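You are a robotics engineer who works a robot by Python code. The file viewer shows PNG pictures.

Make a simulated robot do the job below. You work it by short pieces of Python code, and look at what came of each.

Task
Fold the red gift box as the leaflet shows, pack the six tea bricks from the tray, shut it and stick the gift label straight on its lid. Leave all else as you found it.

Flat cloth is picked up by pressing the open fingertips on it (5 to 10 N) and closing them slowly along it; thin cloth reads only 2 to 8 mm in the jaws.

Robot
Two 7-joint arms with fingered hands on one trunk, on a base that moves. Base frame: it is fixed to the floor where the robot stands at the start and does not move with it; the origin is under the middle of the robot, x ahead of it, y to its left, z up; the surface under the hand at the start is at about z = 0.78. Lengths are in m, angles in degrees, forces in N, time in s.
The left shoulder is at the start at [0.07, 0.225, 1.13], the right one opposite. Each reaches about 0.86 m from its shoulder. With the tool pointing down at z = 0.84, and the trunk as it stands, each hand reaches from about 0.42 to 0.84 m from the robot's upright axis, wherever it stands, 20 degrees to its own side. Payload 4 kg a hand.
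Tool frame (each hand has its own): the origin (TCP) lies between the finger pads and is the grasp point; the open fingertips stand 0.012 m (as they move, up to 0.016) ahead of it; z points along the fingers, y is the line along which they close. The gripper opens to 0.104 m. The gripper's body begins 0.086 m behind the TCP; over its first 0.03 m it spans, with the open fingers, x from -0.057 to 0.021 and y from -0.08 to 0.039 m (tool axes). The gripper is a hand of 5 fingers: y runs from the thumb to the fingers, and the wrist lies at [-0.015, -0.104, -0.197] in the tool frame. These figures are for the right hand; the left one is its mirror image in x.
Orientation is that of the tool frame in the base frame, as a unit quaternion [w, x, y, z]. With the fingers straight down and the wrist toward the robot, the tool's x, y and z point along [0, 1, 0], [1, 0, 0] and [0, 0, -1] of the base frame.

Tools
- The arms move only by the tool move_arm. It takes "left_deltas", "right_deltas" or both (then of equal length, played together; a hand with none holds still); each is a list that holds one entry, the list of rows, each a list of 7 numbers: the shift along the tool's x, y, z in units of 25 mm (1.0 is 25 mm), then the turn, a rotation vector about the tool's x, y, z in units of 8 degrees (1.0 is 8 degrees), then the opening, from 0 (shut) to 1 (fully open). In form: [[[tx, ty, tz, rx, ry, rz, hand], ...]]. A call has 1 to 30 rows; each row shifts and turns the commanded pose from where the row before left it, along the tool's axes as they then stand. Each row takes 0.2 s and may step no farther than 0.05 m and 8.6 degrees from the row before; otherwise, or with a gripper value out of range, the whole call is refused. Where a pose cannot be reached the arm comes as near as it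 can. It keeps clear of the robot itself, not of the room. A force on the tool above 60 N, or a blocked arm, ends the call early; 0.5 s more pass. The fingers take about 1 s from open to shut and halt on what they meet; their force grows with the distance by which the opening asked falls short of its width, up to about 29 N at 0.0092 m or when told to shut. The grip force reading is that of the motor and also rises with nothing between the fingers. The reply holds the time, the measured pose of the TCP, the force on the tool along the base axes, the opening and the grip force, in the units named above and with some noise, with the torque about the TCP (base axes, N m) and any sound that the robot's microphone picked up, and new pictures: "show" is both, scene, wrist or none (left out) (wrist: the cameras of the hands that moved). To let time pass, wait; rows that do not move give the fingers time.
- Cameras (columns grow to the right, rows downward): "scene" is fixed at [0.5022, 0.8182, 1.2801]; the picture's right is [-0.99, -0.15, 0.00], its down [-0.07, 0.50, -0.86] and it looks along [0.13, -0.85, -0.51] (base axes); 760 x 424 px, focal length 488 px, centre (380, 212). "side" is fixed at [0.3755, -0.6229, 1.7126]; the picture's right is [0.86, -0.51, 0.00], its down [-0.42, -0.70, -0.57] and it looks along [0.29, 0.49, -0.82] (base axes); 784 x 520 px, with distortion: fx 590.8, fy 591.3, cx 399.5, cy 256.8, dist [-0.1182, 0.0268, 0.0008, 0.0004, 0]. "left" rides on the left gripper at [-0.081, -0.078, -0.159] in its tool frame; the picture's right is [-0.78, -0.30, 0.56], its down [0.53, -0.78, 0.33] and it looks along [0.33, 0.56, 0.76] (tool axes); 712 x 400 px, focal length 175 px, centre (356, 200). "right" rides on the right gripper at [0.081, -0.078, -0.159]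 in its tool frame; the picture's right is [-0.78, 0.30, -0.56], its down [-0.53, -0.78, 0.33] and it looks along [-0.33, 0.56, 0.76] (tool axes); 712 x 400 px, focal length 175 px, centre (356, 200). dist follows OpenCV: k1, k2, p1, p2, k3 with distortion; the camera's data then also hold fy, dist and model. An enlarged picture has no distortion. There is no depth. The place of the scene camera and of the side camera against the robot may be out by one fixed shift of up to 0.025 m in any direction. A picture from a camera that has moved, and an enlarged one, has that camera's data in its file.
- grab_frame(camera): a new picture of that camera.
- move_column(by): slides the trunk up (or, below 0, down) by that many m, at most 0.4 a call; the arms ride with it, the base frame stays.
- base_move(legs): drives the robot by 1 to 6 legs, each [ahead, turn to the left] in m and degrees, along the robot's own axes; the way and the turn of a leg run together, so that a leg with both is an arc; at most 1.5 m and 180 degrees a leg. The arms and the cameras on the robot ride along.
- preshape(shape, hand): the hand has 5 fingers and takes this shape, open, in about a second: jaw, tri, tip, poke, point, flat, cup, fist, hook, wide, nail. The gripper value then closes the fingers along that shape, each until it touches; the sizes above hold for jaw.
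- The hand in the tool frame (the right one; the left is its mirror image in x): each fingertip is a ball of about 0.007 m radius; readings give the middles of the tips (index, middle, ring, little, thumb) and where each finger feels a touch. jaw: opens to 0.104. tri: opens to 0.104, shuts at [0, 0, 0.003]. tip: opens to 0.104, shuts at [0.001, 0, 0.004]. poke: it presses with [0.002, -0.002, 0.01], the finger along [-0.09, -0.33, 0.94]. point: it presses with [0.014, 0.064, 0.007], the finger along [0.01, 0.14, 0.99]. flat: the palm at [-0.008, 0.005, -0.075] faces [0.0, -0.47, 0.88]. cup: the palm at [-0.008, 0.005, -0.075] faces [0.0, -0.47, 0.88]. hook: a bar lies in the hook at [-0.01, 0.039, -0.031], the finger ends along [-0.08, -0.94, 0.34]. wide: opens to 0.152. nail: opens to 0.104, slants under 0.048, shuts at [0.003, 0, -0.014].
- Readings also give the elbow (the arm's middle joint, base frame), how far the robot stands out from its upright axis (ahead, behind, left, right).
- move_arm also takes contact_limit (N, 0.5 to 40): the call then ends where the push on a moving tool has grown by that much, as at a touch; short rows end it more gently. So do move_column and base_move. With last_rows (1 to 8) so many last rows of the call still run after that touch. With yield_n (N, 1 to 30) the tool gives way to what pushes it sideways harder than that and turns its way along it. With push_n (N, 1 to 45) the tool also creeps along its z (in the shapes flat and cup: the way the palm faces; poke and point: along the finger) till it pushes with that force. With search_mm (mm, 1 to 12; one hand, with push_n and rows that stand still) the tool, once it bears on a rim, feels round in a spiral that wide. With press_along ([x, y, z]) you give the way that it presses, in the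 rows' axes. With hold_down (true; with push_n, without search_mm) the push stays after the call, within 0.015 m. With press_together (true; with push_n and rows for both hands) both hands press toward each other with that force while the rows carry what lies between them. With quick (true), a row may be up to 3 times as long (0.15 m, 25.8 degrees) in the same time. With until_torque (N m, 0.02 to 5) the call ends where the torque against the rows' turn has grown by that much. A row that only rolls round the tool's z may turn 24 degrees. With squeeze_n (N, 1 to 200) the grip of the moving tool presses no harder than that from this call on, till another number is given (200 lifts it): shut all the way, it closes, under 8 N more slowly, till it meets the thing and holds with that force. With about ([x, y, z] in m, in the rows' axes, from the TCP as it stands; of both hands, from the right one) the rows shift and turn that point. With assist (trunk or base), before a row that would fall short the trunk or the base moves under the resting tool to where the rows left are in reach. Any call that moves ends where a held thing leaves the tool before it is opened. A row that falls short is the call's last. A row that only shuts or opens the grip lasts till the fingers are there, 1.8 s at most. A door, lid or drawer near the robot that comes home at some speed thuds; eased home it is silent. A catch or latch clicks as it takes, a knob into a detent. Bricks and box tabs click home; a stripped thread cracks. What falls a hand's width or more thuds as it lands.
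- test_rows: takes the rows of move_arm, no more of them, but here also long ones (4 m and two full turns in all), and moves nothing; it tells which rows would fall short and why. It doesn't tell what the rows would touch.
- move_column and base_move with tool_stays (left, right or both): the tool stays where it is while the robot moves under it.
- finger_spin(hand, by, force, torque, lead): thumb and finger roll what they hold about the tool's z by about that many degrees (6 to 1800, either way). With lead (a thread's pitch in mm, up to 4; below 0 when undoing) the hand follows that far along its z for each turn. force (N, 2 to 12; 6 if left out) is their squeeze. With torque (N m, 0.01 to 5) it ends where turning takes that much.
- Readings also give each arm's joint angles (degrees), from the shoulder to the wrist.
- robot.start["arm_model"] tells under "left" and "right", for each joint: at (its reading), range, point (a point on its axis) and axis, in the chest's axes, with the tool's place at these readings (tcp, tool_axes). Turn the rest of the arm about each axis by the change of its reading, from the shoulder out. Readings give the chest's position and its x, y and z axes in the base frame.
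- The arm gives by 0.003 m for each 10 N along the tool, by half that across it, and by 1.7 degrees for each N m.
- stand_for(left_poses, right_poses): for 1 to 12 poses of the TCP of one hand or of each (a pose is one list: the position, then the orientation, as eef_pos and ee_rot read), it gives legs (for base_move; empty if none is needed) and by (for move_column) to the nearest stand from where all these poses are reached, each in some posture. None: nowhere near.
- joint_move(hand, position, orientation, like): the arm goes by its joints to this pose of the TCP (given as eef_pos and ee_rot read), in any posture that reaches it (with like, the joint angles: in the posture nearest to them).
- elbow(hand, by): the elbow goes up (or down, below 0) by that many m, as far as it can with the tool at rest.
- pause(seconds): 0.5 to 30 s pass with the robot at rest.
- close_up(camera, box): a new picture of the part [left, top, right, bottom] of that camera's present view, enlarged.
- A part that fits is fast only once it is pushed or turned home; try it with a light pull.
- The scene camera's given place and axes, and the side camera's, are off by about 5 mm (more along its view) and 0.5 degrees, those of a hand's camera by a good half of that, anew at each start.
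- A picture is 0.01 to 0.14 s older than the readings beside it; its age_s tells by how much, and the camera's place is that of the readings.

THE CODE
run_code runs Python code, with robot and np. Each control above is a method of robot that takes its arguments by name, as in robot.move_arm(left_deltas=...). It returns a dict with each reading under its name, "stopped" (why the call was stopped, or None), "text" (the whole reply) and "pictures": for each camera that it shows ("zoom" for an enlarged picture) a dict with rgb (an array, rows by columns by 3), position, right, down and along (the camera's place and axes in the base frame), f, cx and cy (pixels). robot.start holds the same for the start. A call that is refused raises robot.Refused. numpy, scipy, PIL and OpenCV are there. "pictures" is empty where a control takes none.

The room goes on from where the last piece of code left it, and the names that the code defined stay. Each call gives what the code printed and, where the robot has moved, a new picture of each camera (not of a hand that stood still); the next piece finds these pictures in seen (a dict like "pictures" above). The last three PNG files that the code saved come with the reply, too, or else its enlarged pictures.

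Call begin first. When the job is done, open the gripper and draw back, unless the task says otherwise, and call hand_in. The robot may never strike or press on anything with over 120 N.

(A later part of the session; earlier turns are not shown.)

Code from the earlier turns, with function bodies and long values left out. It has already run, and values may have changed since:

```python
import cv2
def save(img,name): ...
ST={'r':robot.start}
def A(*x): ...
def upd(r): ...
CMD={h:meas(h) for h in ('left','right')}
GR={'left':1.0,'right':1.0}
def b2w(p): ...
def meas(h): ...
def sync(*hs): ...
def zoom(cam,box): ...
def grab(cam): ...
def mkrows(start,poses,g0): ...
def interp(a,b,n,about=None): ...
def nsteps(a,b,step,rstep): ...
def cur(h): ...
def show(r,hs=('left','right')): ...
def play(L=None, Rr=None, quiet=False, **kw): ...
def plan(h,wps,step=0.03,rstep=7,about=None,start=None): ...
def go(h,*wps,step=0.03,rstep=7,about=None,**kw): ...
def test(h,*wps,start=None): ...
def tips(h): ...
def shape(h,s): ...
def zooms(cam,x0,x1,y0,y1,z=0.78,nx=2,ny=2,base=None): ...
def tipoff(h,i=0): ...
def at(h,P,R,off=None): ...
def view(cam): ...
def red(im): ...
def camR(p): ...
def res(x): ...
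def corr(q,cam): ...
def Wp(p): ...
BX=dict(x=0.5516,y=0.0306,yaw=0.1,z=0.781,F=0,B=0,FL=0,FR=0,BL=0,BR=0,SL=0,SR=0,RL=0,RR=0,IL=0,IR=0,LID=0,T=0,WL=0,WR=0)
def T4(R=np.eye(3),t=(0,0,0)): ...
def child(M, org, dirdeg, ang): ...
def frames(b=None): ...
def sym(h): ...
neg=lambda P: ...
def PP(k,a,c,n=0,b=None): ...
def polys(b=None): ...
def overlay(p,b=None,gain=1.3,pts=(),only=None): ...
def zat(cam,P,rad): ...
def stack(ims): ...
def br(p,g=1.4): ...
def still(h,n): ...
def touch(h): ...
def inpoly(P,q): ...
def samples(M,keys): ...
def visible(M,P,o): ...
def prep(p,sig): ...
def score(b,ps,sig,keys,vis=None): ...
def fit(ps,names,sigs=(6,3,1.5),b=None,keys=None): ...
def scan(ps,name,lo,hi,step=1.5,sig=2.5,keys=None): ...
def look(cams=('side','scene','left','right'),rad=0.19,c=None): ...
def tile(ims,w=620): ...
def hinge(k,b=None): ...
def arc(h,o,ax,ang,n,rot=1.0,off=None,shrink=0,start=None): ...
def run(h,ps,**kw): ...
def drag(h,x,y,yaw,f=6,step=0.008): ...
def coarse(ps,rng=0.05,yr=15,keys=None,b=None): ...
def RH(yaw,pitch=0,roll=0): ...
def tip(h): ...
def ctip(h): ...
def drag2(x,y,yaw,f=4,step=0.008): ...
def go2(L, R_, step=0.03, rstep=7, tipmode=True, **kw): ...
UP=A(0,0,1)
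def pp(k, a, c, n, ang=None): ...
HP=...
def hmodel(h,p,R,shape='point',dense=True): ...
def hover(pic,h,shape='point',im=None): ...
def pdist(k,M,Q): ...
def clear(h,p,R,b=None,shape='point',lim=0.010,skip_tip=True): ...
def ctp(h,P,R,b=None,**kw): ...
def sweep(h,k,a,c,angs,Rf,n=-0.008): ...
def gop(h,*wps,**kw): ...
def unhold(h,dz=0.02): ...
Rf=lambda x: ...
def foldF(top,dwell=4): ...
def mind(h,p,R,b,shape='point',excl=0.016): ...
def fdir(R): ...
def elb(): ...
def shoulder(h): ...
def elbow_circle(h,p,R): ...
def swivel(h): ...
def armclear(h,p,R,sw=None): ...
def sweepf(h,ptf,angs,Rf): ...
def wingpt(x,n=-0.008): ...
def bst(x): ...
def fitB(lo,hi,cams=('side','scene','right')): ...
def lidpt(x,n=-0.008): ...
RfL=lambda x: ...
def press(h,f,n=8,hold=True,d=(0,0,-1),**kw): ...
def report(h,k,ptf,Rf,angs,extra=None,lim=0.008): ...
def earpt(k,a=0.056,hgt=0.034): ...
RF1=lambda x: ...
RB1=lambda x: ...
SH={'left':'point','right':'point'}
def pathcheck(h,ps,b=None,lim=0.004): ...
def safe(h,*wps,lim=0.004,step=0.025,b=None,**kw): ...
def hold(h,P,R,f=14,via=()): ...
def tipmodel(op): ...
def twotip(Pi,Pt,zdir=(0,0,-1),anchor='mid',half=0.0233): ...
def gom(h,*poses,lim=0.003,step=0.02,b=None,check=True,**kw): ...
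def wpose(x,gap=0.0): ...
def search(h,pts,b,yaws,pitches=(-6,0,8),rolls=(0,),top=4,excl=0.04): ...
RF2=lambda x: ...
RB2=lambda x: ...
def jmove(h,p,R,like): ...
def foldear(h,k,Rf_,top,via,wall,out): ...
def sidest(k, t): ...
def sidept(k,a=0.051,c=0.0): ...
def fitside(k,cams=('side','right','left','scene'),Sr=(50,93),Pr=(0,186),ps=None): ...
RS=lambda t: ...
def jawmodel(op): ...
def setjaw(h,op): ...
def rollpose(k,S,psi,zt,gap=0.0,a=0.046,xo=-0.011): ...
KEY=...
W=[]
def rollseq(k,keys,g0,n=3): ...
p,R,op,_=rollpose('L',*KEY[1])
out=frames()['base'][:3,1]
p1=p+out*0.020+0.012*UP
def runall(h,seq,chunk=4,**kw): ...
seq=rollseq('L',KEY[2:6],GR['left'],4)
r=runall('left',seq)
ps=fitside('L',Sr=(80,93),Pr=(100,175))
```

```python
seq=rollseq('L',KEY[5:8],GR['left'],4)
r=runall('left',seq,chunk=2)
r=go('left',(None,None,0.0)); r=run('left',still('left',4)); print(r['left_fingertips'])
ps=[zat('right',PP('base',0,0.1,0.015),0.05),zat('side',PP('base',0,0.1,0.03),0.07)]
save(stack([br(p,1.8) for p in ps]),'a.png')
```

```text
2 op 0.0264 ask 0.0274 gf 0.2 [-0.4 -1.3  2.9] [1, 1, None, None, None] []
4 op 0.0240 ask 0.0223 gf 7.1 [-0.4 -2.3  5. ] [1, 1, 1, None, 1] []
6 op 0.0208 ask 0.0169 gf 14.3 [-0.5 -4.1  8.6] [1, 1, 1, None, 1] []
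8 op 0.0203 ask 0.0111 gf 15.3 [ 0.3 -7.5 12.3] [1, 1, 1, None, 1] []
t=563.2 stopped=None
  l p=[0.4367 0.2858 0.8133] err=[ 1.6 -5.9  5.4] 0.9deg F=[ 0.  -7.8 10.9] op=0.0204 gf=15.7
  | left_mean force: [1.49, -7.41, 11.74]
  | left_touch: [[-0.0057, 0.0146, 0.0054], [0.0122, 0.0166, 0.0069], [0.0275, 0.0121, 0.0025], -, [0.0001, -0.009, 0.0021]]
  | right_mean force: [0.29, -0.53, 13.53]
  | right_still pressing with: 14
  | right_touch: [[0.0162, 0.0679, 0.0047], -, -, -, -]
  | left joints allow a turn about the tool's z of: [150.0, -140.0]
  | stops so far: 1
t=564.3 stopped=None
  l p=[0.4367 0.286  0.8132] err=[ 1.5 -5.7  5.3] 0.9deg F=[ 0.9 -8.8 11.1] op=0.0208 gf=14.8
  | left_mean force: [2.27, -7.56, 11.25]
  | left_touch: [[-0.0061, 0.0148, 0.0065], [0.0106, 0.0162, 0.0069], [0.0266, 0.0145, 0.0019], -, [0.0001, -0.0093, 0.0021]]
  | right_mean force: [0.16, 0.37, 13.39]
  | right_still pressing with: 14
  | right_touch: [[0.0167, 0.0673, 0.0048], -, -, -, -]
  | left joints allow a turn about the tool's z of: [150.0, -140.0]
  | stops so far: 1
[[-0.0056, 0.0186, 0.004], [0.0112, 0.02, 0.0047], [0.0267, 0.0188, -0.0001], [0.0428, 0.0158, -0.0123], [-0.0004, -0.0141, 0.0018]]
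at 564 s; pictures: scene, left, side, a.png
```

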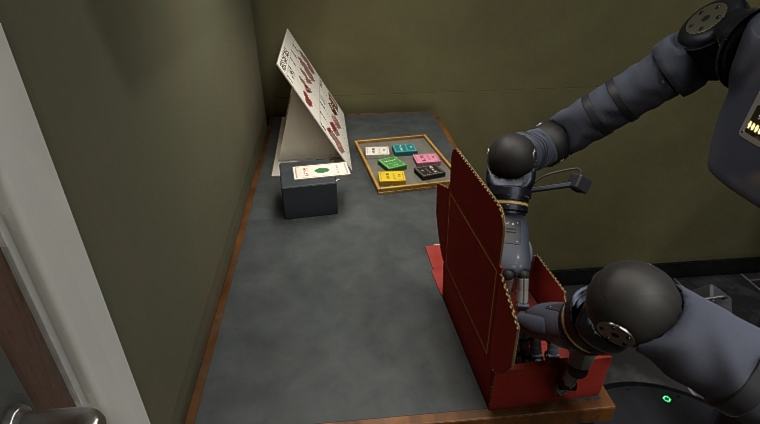

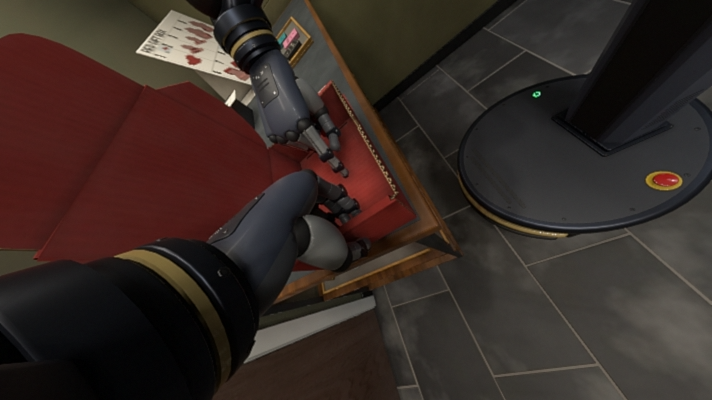

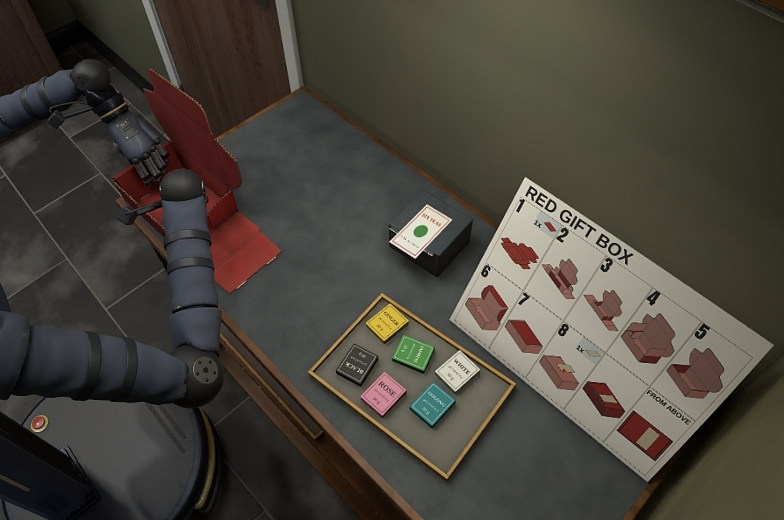

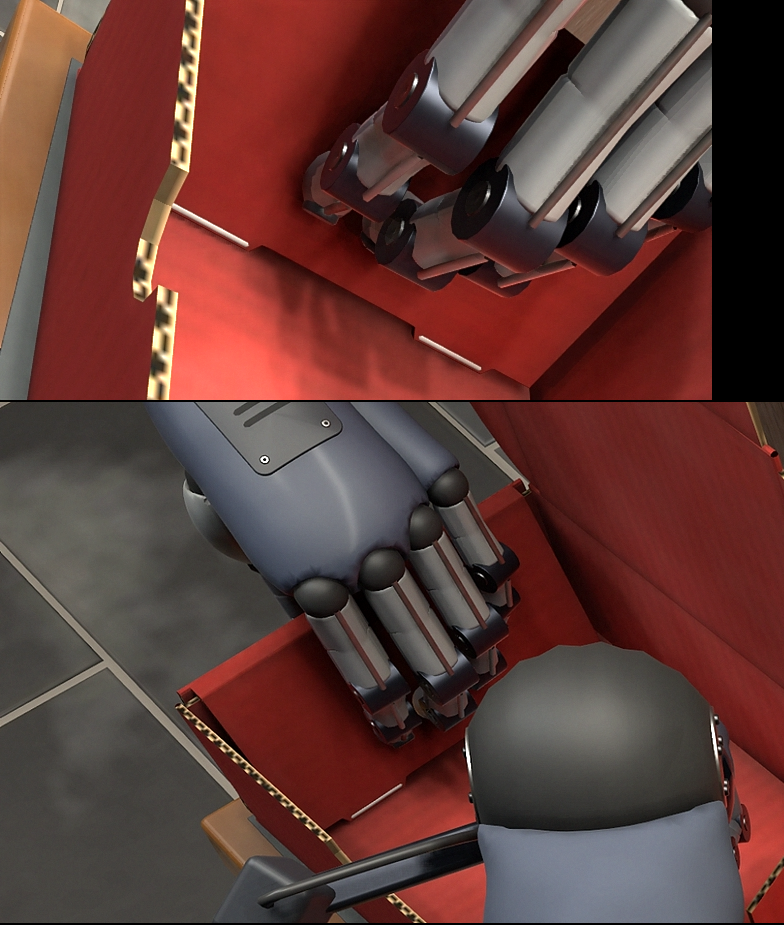

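```python
r=go('left',(CMD['left'][0]+A(0,-0.002,0.004),),step=0.001); r=run('left',still('left',3))
r=go('left',(CMD['left'][0]+A(0,0,0.003),),step=0.001); r=run('left',still('left',3))
ps=[zat('right',PP('base',0,0.1,0.015),0.05),zat('side',PP('base',0,0.1,0.03),0.07)]
save(stack([br(p,1.8) for p in ps]),'a.png')
```

```text
t=565.5 stopped=None
  l p=[0.4366 0.2859 0.8136] err=[ 1.5 -3.8  1.7] 0.5deg F=[ 0.6 -5.4  5.9] op=0.0206 gf=14.9
  | left_touch: [[-0.0051, 0.0159, 0.0054], [0.0104, 0.0155, 0.0061], [0.0265, 0.0134, 0.0024], -, [0.0004, -0.0086, 0.002]]
  | right_still pressing with: 14
  | right_touch: [[0.0159, 0.0685, 0.0053], -, -, -, -]
  | left joints allow a turn about the tool's z of: [150.0, -140.0]
  | stops so far: 1
t=566.2 stopped=None
  l p=[0.4366 0.2859 0.8136] err=[ 1.5 -3.8  1.7] 0.5deg F=[-0.3 -5.9  6. ] op=0.0206 gf=14.8
  | left_mean force: [1.97, -5.78, 6.32]
  | left_touch: [[-0.0062, 0.0146, 0.0059], [0.0117, 0.0151, 0.0058], [0.0274, 0.0126, 0.0018], -, [0.0004, -0.0093, 0.0026]]
  | right_mean force: [-0.81, 0.41, 14.33]
  | right_still pressing with: 14
  | right_touch: [[0.015, 0.0665, 0.0048], -, -, -, -]
  | left joints allow a turn about the tool's z of: [150.0, -140.0]
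  | stops so far: 1
t=567.1 stopped=None
  l p=[0.4353 0.2859 0.8134] err=[ 0.1 -3.8 -1.5] 0.6deg F=[-0.6 -6.3  0.4] op=0.0210 gf=14.8
  | left_touch: [[-0.0063, 0.0146, 0.0056], [0.0113, 0.0148, 0.0058], [0.0269, 0.0125, 0.0023], -, [0.0007, -0.0081, 0.0014]]
  | right_still pressing with: 14
  | right_touch: [[0.015, 0.0666, 0.0052], -, -, -, -]
  | left joints allow a turn about the tool's z of: [150.0, -140.0]
  | stops so far: 1
t=567.8 stopped=None
  l p=[0.4353 0.2859 0.8134] err=[ 0.1 -3.8 -1.5] 0.6deg F=[ 0.9 -5.7  1. ] op=0.0210 gf=15.3
  | left_mean force: [2.21, -6.47, 0.68]
  | left_touch: [[-0.006, 0.0149, 0.0064], [0.0113, 0.0151, 0.0063], [0.0273, 0.0124, 0.0021], -, [0.0, -0.0092, 0.0023]]
  | right_mean force: [-0.56, 0.5, 14.3]
  | right_still pressing with: 14
  | right_touch: [[0.015, 0.0669, 0.0047], -, -, -, -]
  | left joints allow a turn about the tool's z of: [150.0, -140.0]
  | stops so far: 1
at 568 s; pictures: scene, right, side, a.png
```

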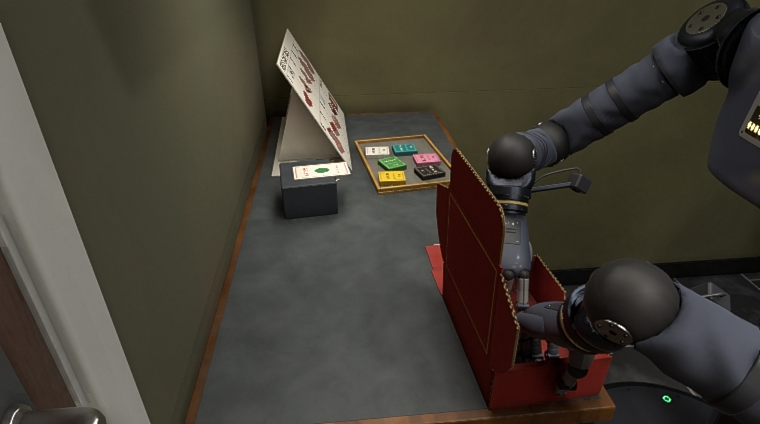

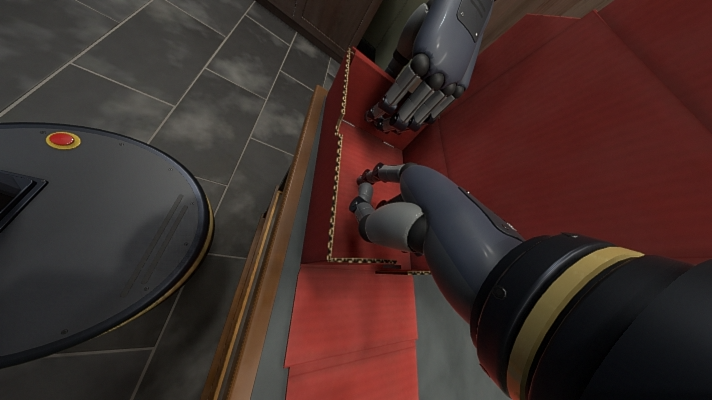

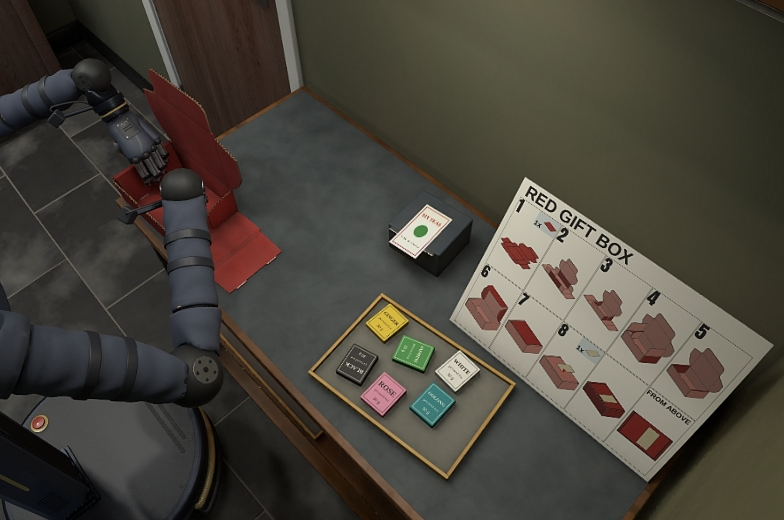

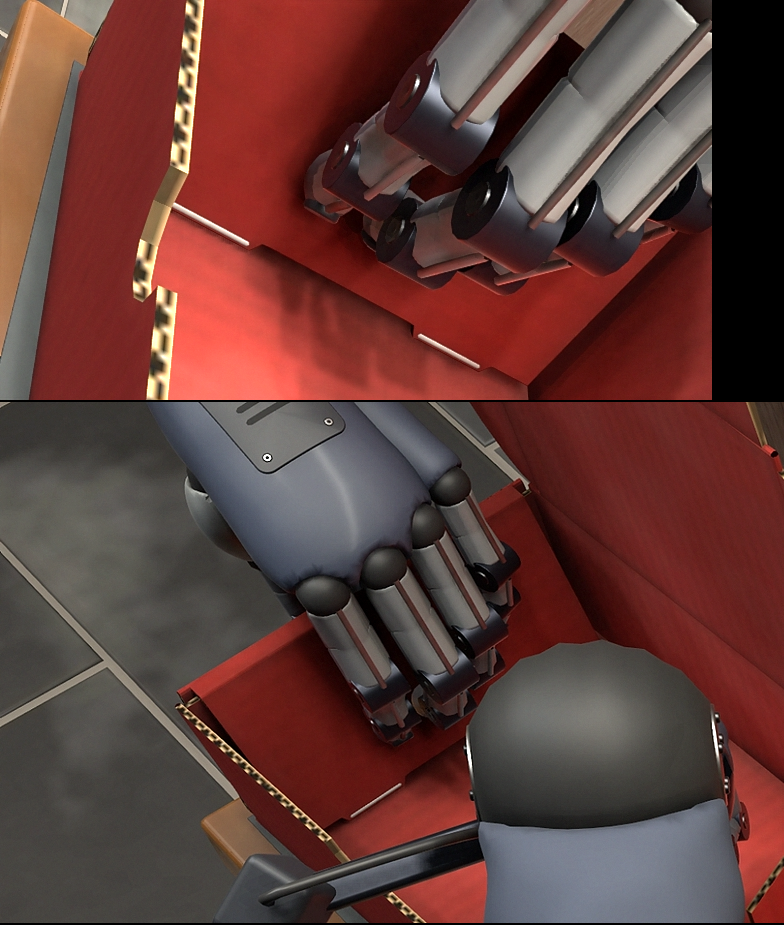

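```python
cn=PP('base',-0.068,0.105,0.066)
z1=zat('left',cn,0.012); z2=zat('side',cn,0.012); z3=zat('right',cn,0.012); z4=zat('scene',PP('base',0.068,0.105,0.066),0.012)
BX.update(SL=89.5,RL=80,IL=80)
zt=[zat('right',PP('base',0,0.08,0.01),0.05),zat('side',PP('base',0,0.1,0.03),0.07)]
def whitepts(p):
    f=p['rgb'].astype(float);m=((f.min(2)>0.6*f.max(2))&(f[...,0]>f[...,2])&(f.max(2)>80)).astype(np.uint8)
    n,lab,st,cen=cv2.connectedComponentsWithStats(m);return [(cen[i].round(1),int(st[i,4]),st[i,2:4].tolist()) for i in range(1,n) if 60<st[i,4]<900]
print(whitepts(zt[0])); print(whitepts(zt[1]))
save(tile([br(z,2.2) for z in (z1,z2,z3,z4)],700),'a.png'); save(stack([overlay(z,only=['base','SL','RL','IL'],gain=1.8) for z in zt]),'b.png')
```

```text
[(array([471.1,  26. ]), 76, [14, 18]), (array([198.5,  60.1]), 446, [22, 81]), (array([663.4, 130.5]), 391, [76, 79]), (array([223. , 150.5]), 414, [76, 43]), (array([156.3, 185.9]), 90, [14, 21]), (array([178.2, 229.5]), 159, [17, 27]), (array([180.6, 255.3]), 83, [13, 10]), (array([169.6, 263.5]), 85, [7, 20]), (array([457.8, 275.3]), 268, [61, 33]), (array([178.6, 281.5]), 132, [14, 17]), (array([167.2, 324.6]), 113, [16, 23]), (array([165.5, 354.4]), 130, [18, 14]), (array([161.5, 374.1]), 99, [17, 22]), (array([528.4, 396.1]), 218, [54, 10]), (array([444.5, 397.9]), 113, [43, 5])]
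[(array([506.1,  63.4]), 201, [49, 47]), (array([193.5,  87.8]), 73, [22, 19]), (array([255.7, 370.3]), 431, [152, 137]), (array([715. , 337.2]), 117, [7, 44]), (array([375.5, 397.4]), 111, [50, 34]), (array([231.7, 446.8]), 81, [29, 32])]
at 568 s; pictures: a.png, b.png
```

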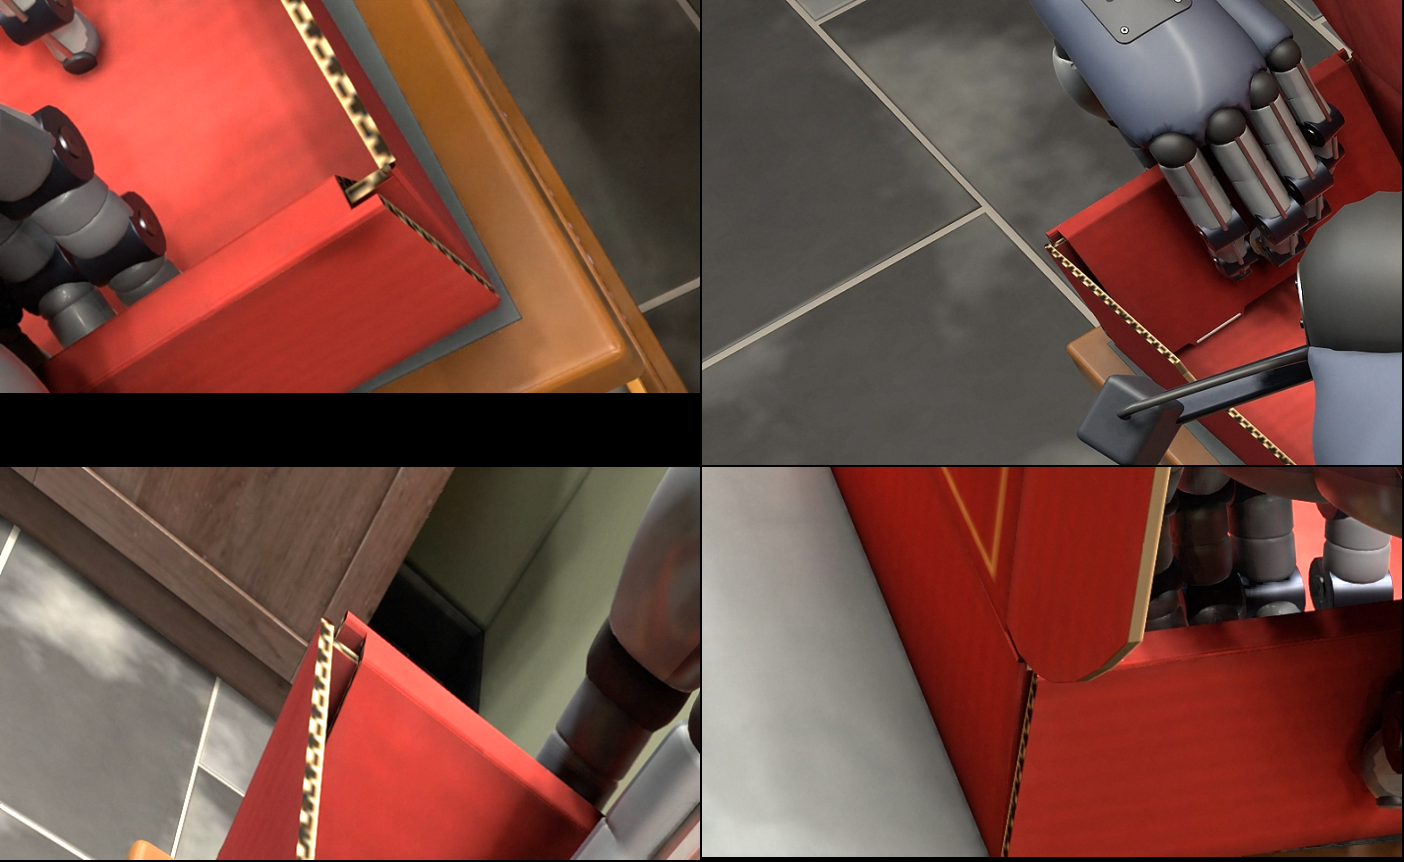

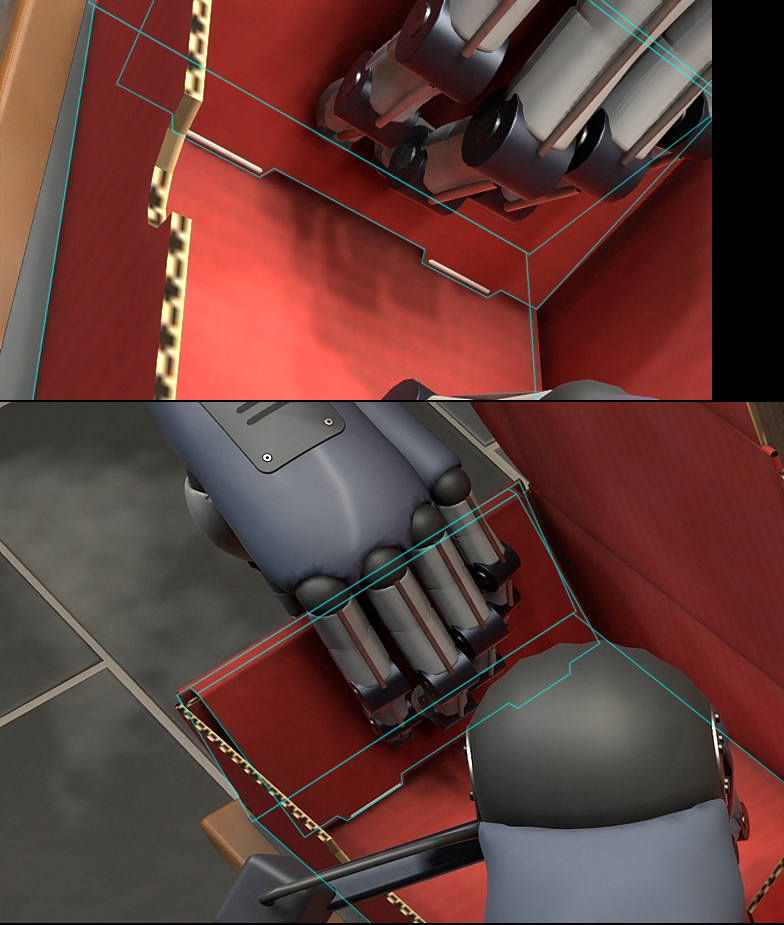

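```python
r=go('left',(CMD['left'][0]+A(0,-0.001,0.0),))
for f in (22,29):
    r=run('left',still('left',6),squeeze_n=f)
ps=[zat('right',PP('base',0,0.1,0.015),0.05),zat('left',cn,0.012)]
save(stack([br(p,1.8) for p in ps]),'a.png')
```

```text
t=568.2 stopped=None
  l p=[0.4353 0.2857 0.8134] err=[ 0.1 -3.  -1.5] 0.4deg F=[ 0.1 -4.6 -0.1] op=0.0210 gf=15.5
  | left_touch: [[-0.0065, 0.0154, 0.006], [0.0108, 0.0146, 0.0051], [0.027, 0.0129, 0.0024], -, [0.0, -0.0084, 0.0019]]
  | right_still pressing with: 14
  | right_touch: [[0.0148, 0.067, 0.0058], -, -, -, -]
  | left joints allow a turn about the tool's z of: [150.0, -140.0]
  | stops so far: 1
t=569.6 stopped=None
  l p=[0.4354 0.2872 0.814 ] err=[ 0.2 -1.6 -0.9] 0.2deg F=[-1.4 -2.3  0.5] op=0.0188 gf=21.9
  | left_mean force: [0.5, -3.24, 0.25]
  | left_touch: [[-0.0054, 0.0131, 0.0052], [0.0107, 0.0119, 0.0047], [0.0276, 0.0109, 0.0002], -, [0.0002, -0.0076, 0.0016]]
  | right_mean force: [-0.44, -0.24, 14.84]
  | right_still pressing with: 14
  | right_touch: [[0.0149, 0.067, 0.0049], -, -, -, -]
  | left joints allow a turn about the tool's z of: [150.0, -140.0]
  | stops so far: 1
t=571.2 stopped=None
  l p=[0.4367 0.2886 0.8125] err=[ 1.5 -0.1 -2.4] 0.3deg F=[-2.   3.4  0.6] op=0.0111 gf=29.2
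  | left_mean force: [-1.61, 1.83, -0.09]
  | left_touch: [[-0.0056, 0.0069, 0.0025], [0.0112, 0.0071, 0.0029], [0.0263, 0.0062, -0.0008], -, [-0.0004, -0.0031, 0.0013]]
  | right_mean force: [0.01, -1.54, 14.82]
  | right_still pressing with: 14
  | right_touch: [[0.0153, 0.0667, 0.0044], -, -, -, -]
  | left joints allow a turn about the tool's z of: [150.0, -140.0]
  | stops so far: 1
at 571 s; pictures: scene, left, side, a.png
```

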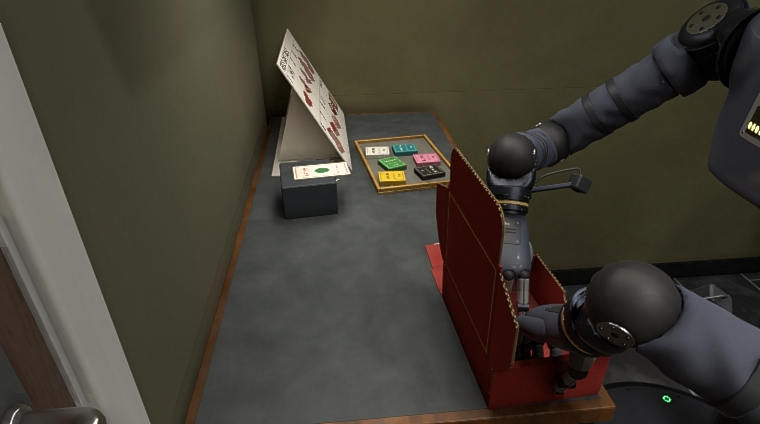

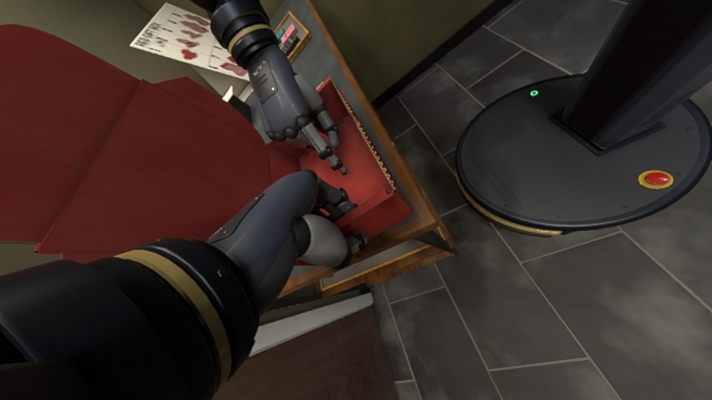

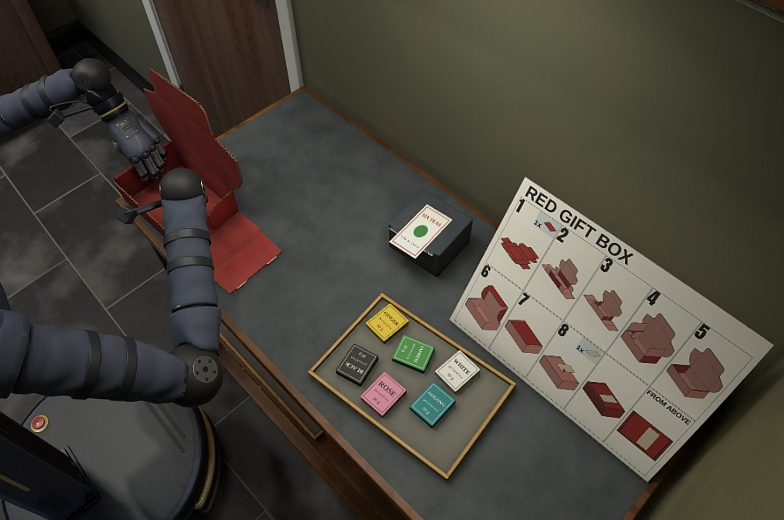

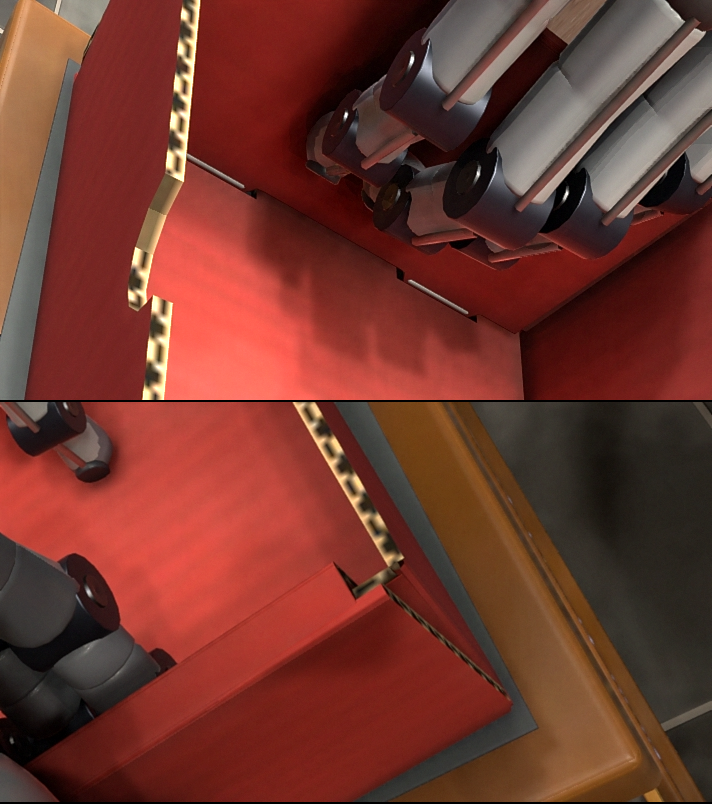

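```python
r=upd(robot.pause(seconds=2)); show(r,('left',))
r=go('left',(CMD['left'][0]+A(0,0.0,-0.004),),step=0.001); r=run('left',still('left',4))
ps=[zat('right',PP('base',0.038,0.1,0.0),0.015),zat('side',PP('base',-0.038,0.1,0.0),0.015)]
save(stack([br(p,1.8) for p in ps]),'a.png')
```

```text
t=573.2 stopped=None
  l p=[0.4362 0.2884 0.8127] err=[ 1.1 -0.3 -2.2] 0.3deg F=[-3.   2.7 -1.3] op=0.0101 gf=29.4
  | left_mean force: [-2.65, 2.8, 0.03]
  | left_touch: [[-0.0045, 0.0074, 0.0039], [0.0114, 0.0069, 0.0025], [0.0269, 0.0056, -0.0017], -, [0.0008, -0.0032, 0.0015]]
  | right_mean force: [0.58, -1.9, 14.51]
  | right_still pressing with: 14
  | right_touch: [[0.016, 0.0667, 0.005], -, -, -, -]
  | stops so far: 1
t=574.5 stopped=None
  l p=[0.4352 0.2903 0.8138] err=[0.1 1.6 2.9] 0.3deg F=[-0.8  3.6  6.8] op=0.0102 gf=29.3
  | left_touch: [[-0.004, 0.0058, 0.0024], [0.0119, 0.0054, 0.0023], [0.0282, 0.0062, -0.0011], -, [-0.0008, -0.0027, 0.0006]]
  | right_still pressing with: 14
  | right_touch: [[0.0158, 0.0665, 0.0044], -, -, -, -]
  | left joints allow a turn about the tool's z of: [150.0, -140.0]
  | stops so far: 1
t=575.8 stopped=None
  l p=[0.4357 0.2903 0.8137] err=[0.6 1.6 2.8] 0.2deg F=[0.  2.6 6.8] op=0.0101 gf=28.9
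  | left_mean force: [-0.93, 2.82, 6.83]
  | left_touch: [[-0.0057, 0.0057, 0.003], [0.0114, 0.0058, 0.0017], [0.0269, 0.0057, -0.0013], -, [0.0003, -0.0027, 0.0006]]
  | right_mean force: [1.11, -1.96, 14.29]
  | right_still pressing with: 14
  | right_touch: [[0.0155, 0.0661, 0.0049], -, -, -, -]
  | left joints allow a turn about the tool's z of: [150.0, -140.0]
  | stops so far: 1
at 576 s; pictures: scene, right, side, a.png
```

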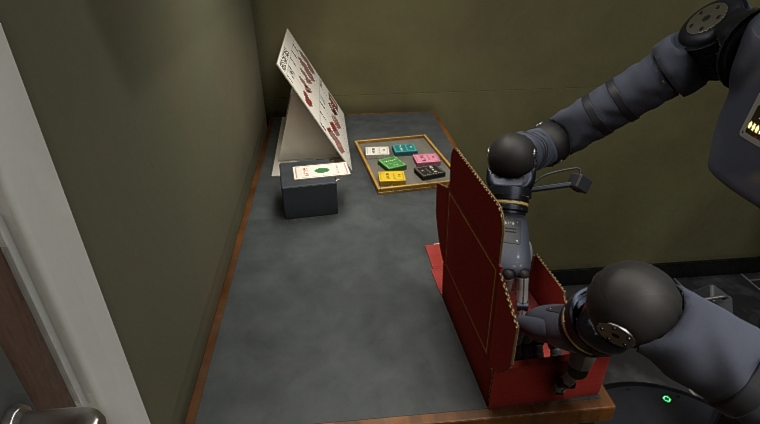

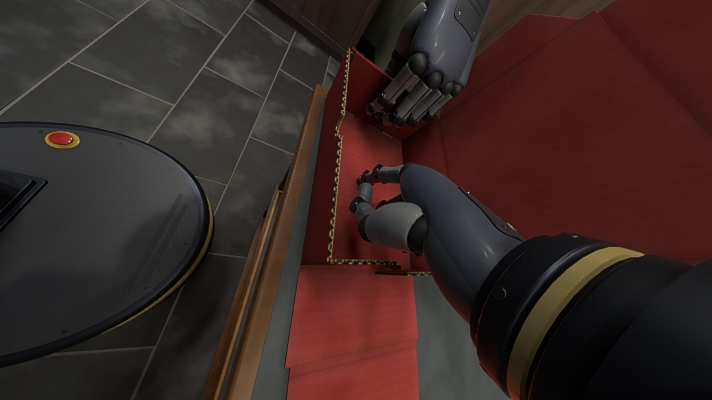

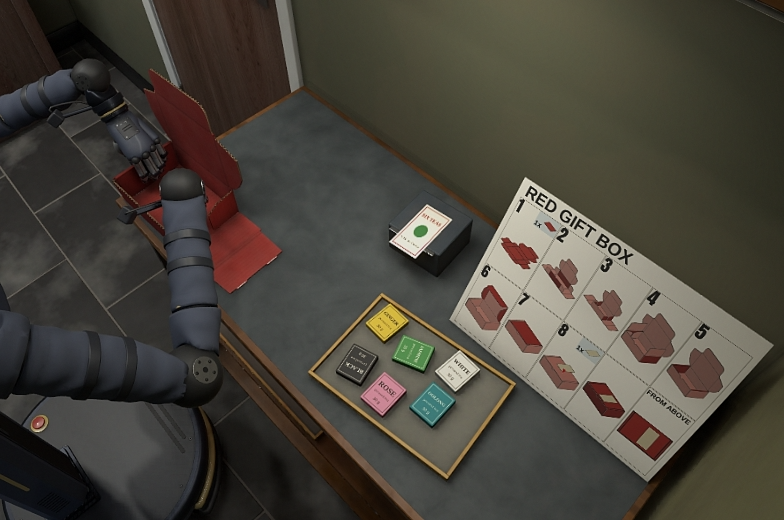

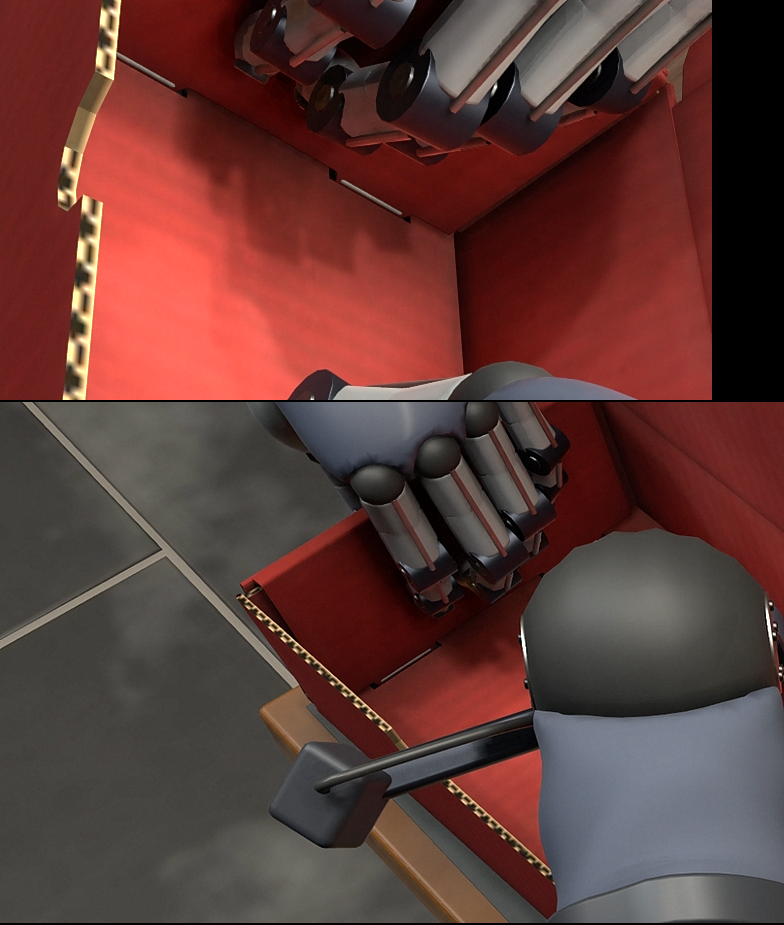

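```python
r=upd(robot.pause(seconds=12)); print([l for l in r['text'].split('\n') if not l.startswith(('left_','right_'))])
sync('left'); GR['left']=0.0
r=go('left',(CMD['left'][0]+A(0,0,0.003),),step=0.001,quiet=True)
for g in (0.14,0.22,0.40): r=go('left',(None,None,g),quiet=True)
show(r,('left',)); sync('left')
go('left',(CMD['left'][0]+A(0,0.0,0.07),),step=0.01,quiet=True)
BX.update(SL=90,RL=90,IL=90)
ps=look(rad=0.11,c=PP('base',0,0.11,0.04)); fit(ps,['x','y','yaw','F','B','SL','RL','IL'],sigs=(2.5,1.5))
pz=[zat('right',PP('base',0.038,0.1,0.0),0.015),zat('side',PP('base',-0.038,0.1,0.0),0.015)]
save(tile([br(p,1.8) for p in pz]+[overlay(p) for p in ps]),'a.png')
```

```text
['t: 587.8', 'trunk travel left (down, up): [-0.624, 0.316]', 'robot x, y, heading: [-0.0519, 0.109, 13.6]', 'stands out: [0.528, 0.27, 0.52, 0.417]', 'chest position: [-0.0528, 0.1082, 1.1292]', 'chest axes: [[0.9728, 0.2314, 0.0016], [-0.2314, 0.9728, 0.0002], [-0.0015, -0.0005, 1.0]]', 'stops so far: 1']
t=591.1 stopped=None
  l p=[0.4355 0.288  0.8112] err=[-0.2 -1.1 -3.9] 0.2deg F=[-0.3  0.2 -0.2] op=0.0413 gf=0.0
  | left_mean force: [0.09, 0.05, -0.29]
  | right_mean force: [0.73, -2.33, 14.28]
  | right_still pressing with: 14
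  | right_touch: [[0.0162, 0.0669, 0.0042], -, -, -, -]
  | left joints allow a turn about the tool's z of: [150.0, -140.0]
  | stops so far: 1
{'x': 0.4539, 'y': 0.1864, 'yaw': 3.4, 'F': 87.7, 'B': 88.2, 'SL': 89.4, 'RL': 91.4, 'IL': 86.5}
at 593 s; pictures: scene, left, side, a.png
```

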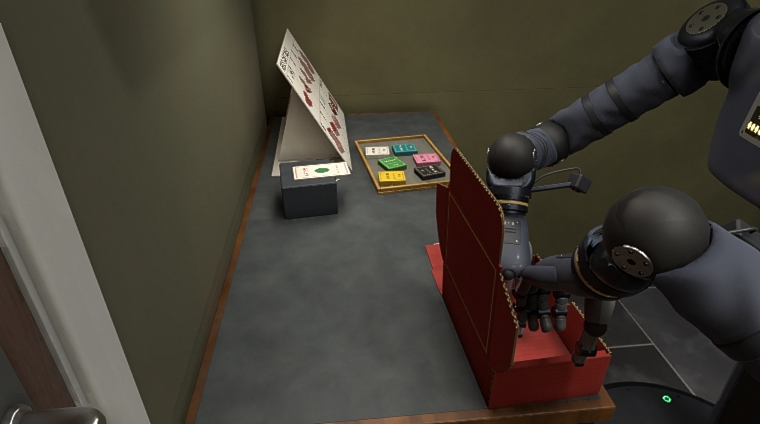

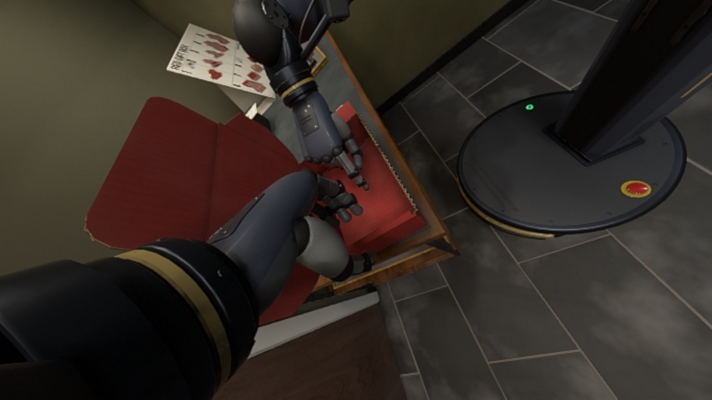

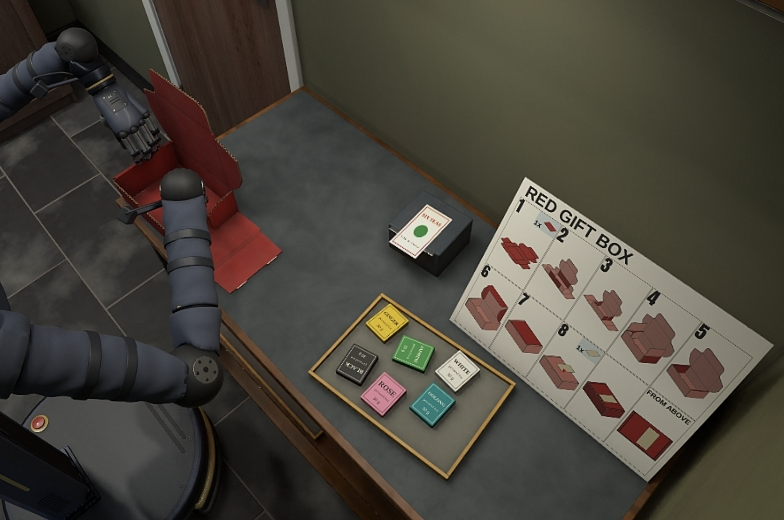

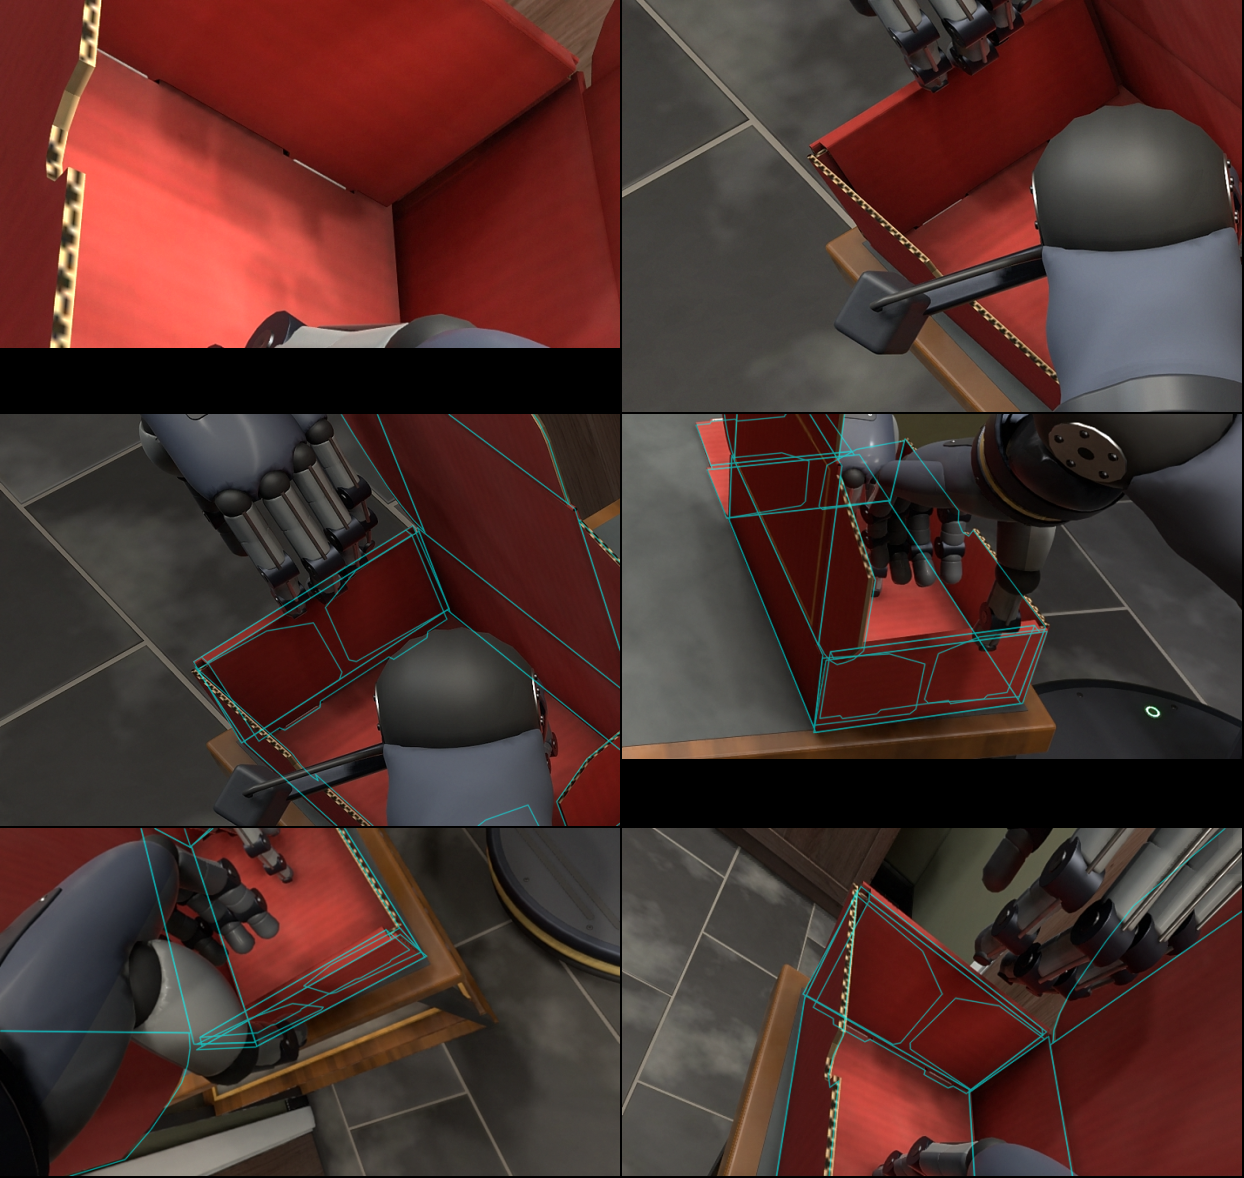

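```python
KNOWNK=set(ST['r'].keys())|set(robot.start.keys())|{'left_touch','right_touch','left_mean force','right_mean force','left_still pressing with','right_still pressing with',"left joints allow a turn about the tool's z of","right joints allow a turn about the tool's z of"}
def upd(r):
    ST['r']=r
    for l in r['text'].split('\n'):
        if any(w in l.lower() for w in ('sound','click','thud','crack','heard','leant','microph')): print('  !! t=%.1f'%r['t'],l)
    new=set(r.keys())-KNOWNK
    if new: print('  new keys',{k:r[k] for k in new}); KNOWNK.update(new)
    return r
go('left',(CMD['left'][0]+A(-0.01,0.06,0.04),),quiet=True)
shape('left','point'); SH['left']='point'; sync('left')
pr_=PP('base',-0.005,0.104,0.069); Rr=RH(-80,-4)
z0=zat('right',PP('base',0.038,0.1,0.0),0.015)
safe('left',(pr_+0.04*UP,Rr),(pr_+0.016*UP,),lim=0.003)
r=press('left',6,n=8,hold=False); print(tip('left'),pr_)
r=press('left',15,n=10,hold=False); print(tip('left'))
z1=zat('right',PP('base',0.038,0.1,0.0),0.015)
sync('left'); gop('left',(ctip('left')+0.04*UP,),quiet=True); sync('left')
z2=zat('right',PP('base',0.038,0.1,0.0),0.015)
save(stack([cv2.resize(br(z,1.8)[130:270,200:520],None,fx=2.5,fy=2.5,interpolation=cv2.INTER_CUBIC) for z in (z0,z1,z2)]),'a.png')
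```

```text
t=598.9 stopped=None
  l p=[0.4447 0.3523 0.8585] err=[  0.2  -0.6 -12.4] 0.5deg F=[-0.  -0.1  2.3] op=0.0960 gf=0.1
  | left_mean force: [-0.22, 0.57, 1.72]
  | left_touch: [[-0.0141, 0.0649, 0.003], -, -, -, -]
  | right_mean force: [0.64, -2.16, 14.51]
  | right_still pressing with: 14
  | right_touch: [[0.0156, 0.0681, 0.0054], -, -, -, -]
  | left joints allow a turn about the tool's z of: [150.0, -110.0]
  | stops so far: 1
[0.4417 0.2875 0.8579] [0.4426 0.2899 0.85  ]
t=601.1 stopped=None
  l p=[0.4447 0.3525 0.8572] err=[ 0.   0.2 -1.3] 1.5deg F=[-0.4  2.8 14.3] op=0.0000 gf=0.1
  | left_mean force: [-0.95, 2.94, 13.33]
  | left_touch: [[-0.0145, 0.0646, 0.0041], -, -, -, -]
  | right_mean force: [1.06, -1.69, 13.71]
  | right_still pressing with: 14
  | right_touch: [[0.0161, 0.0676, 0.005], -, -, -, -]
  | left joints allow a turn about the tool's z of: [150.0, -110.0]
  | stops so far: 1
[0.4421 0.2875 0.8549]
at 602 s; pictures: scene, left, side, a.png
```

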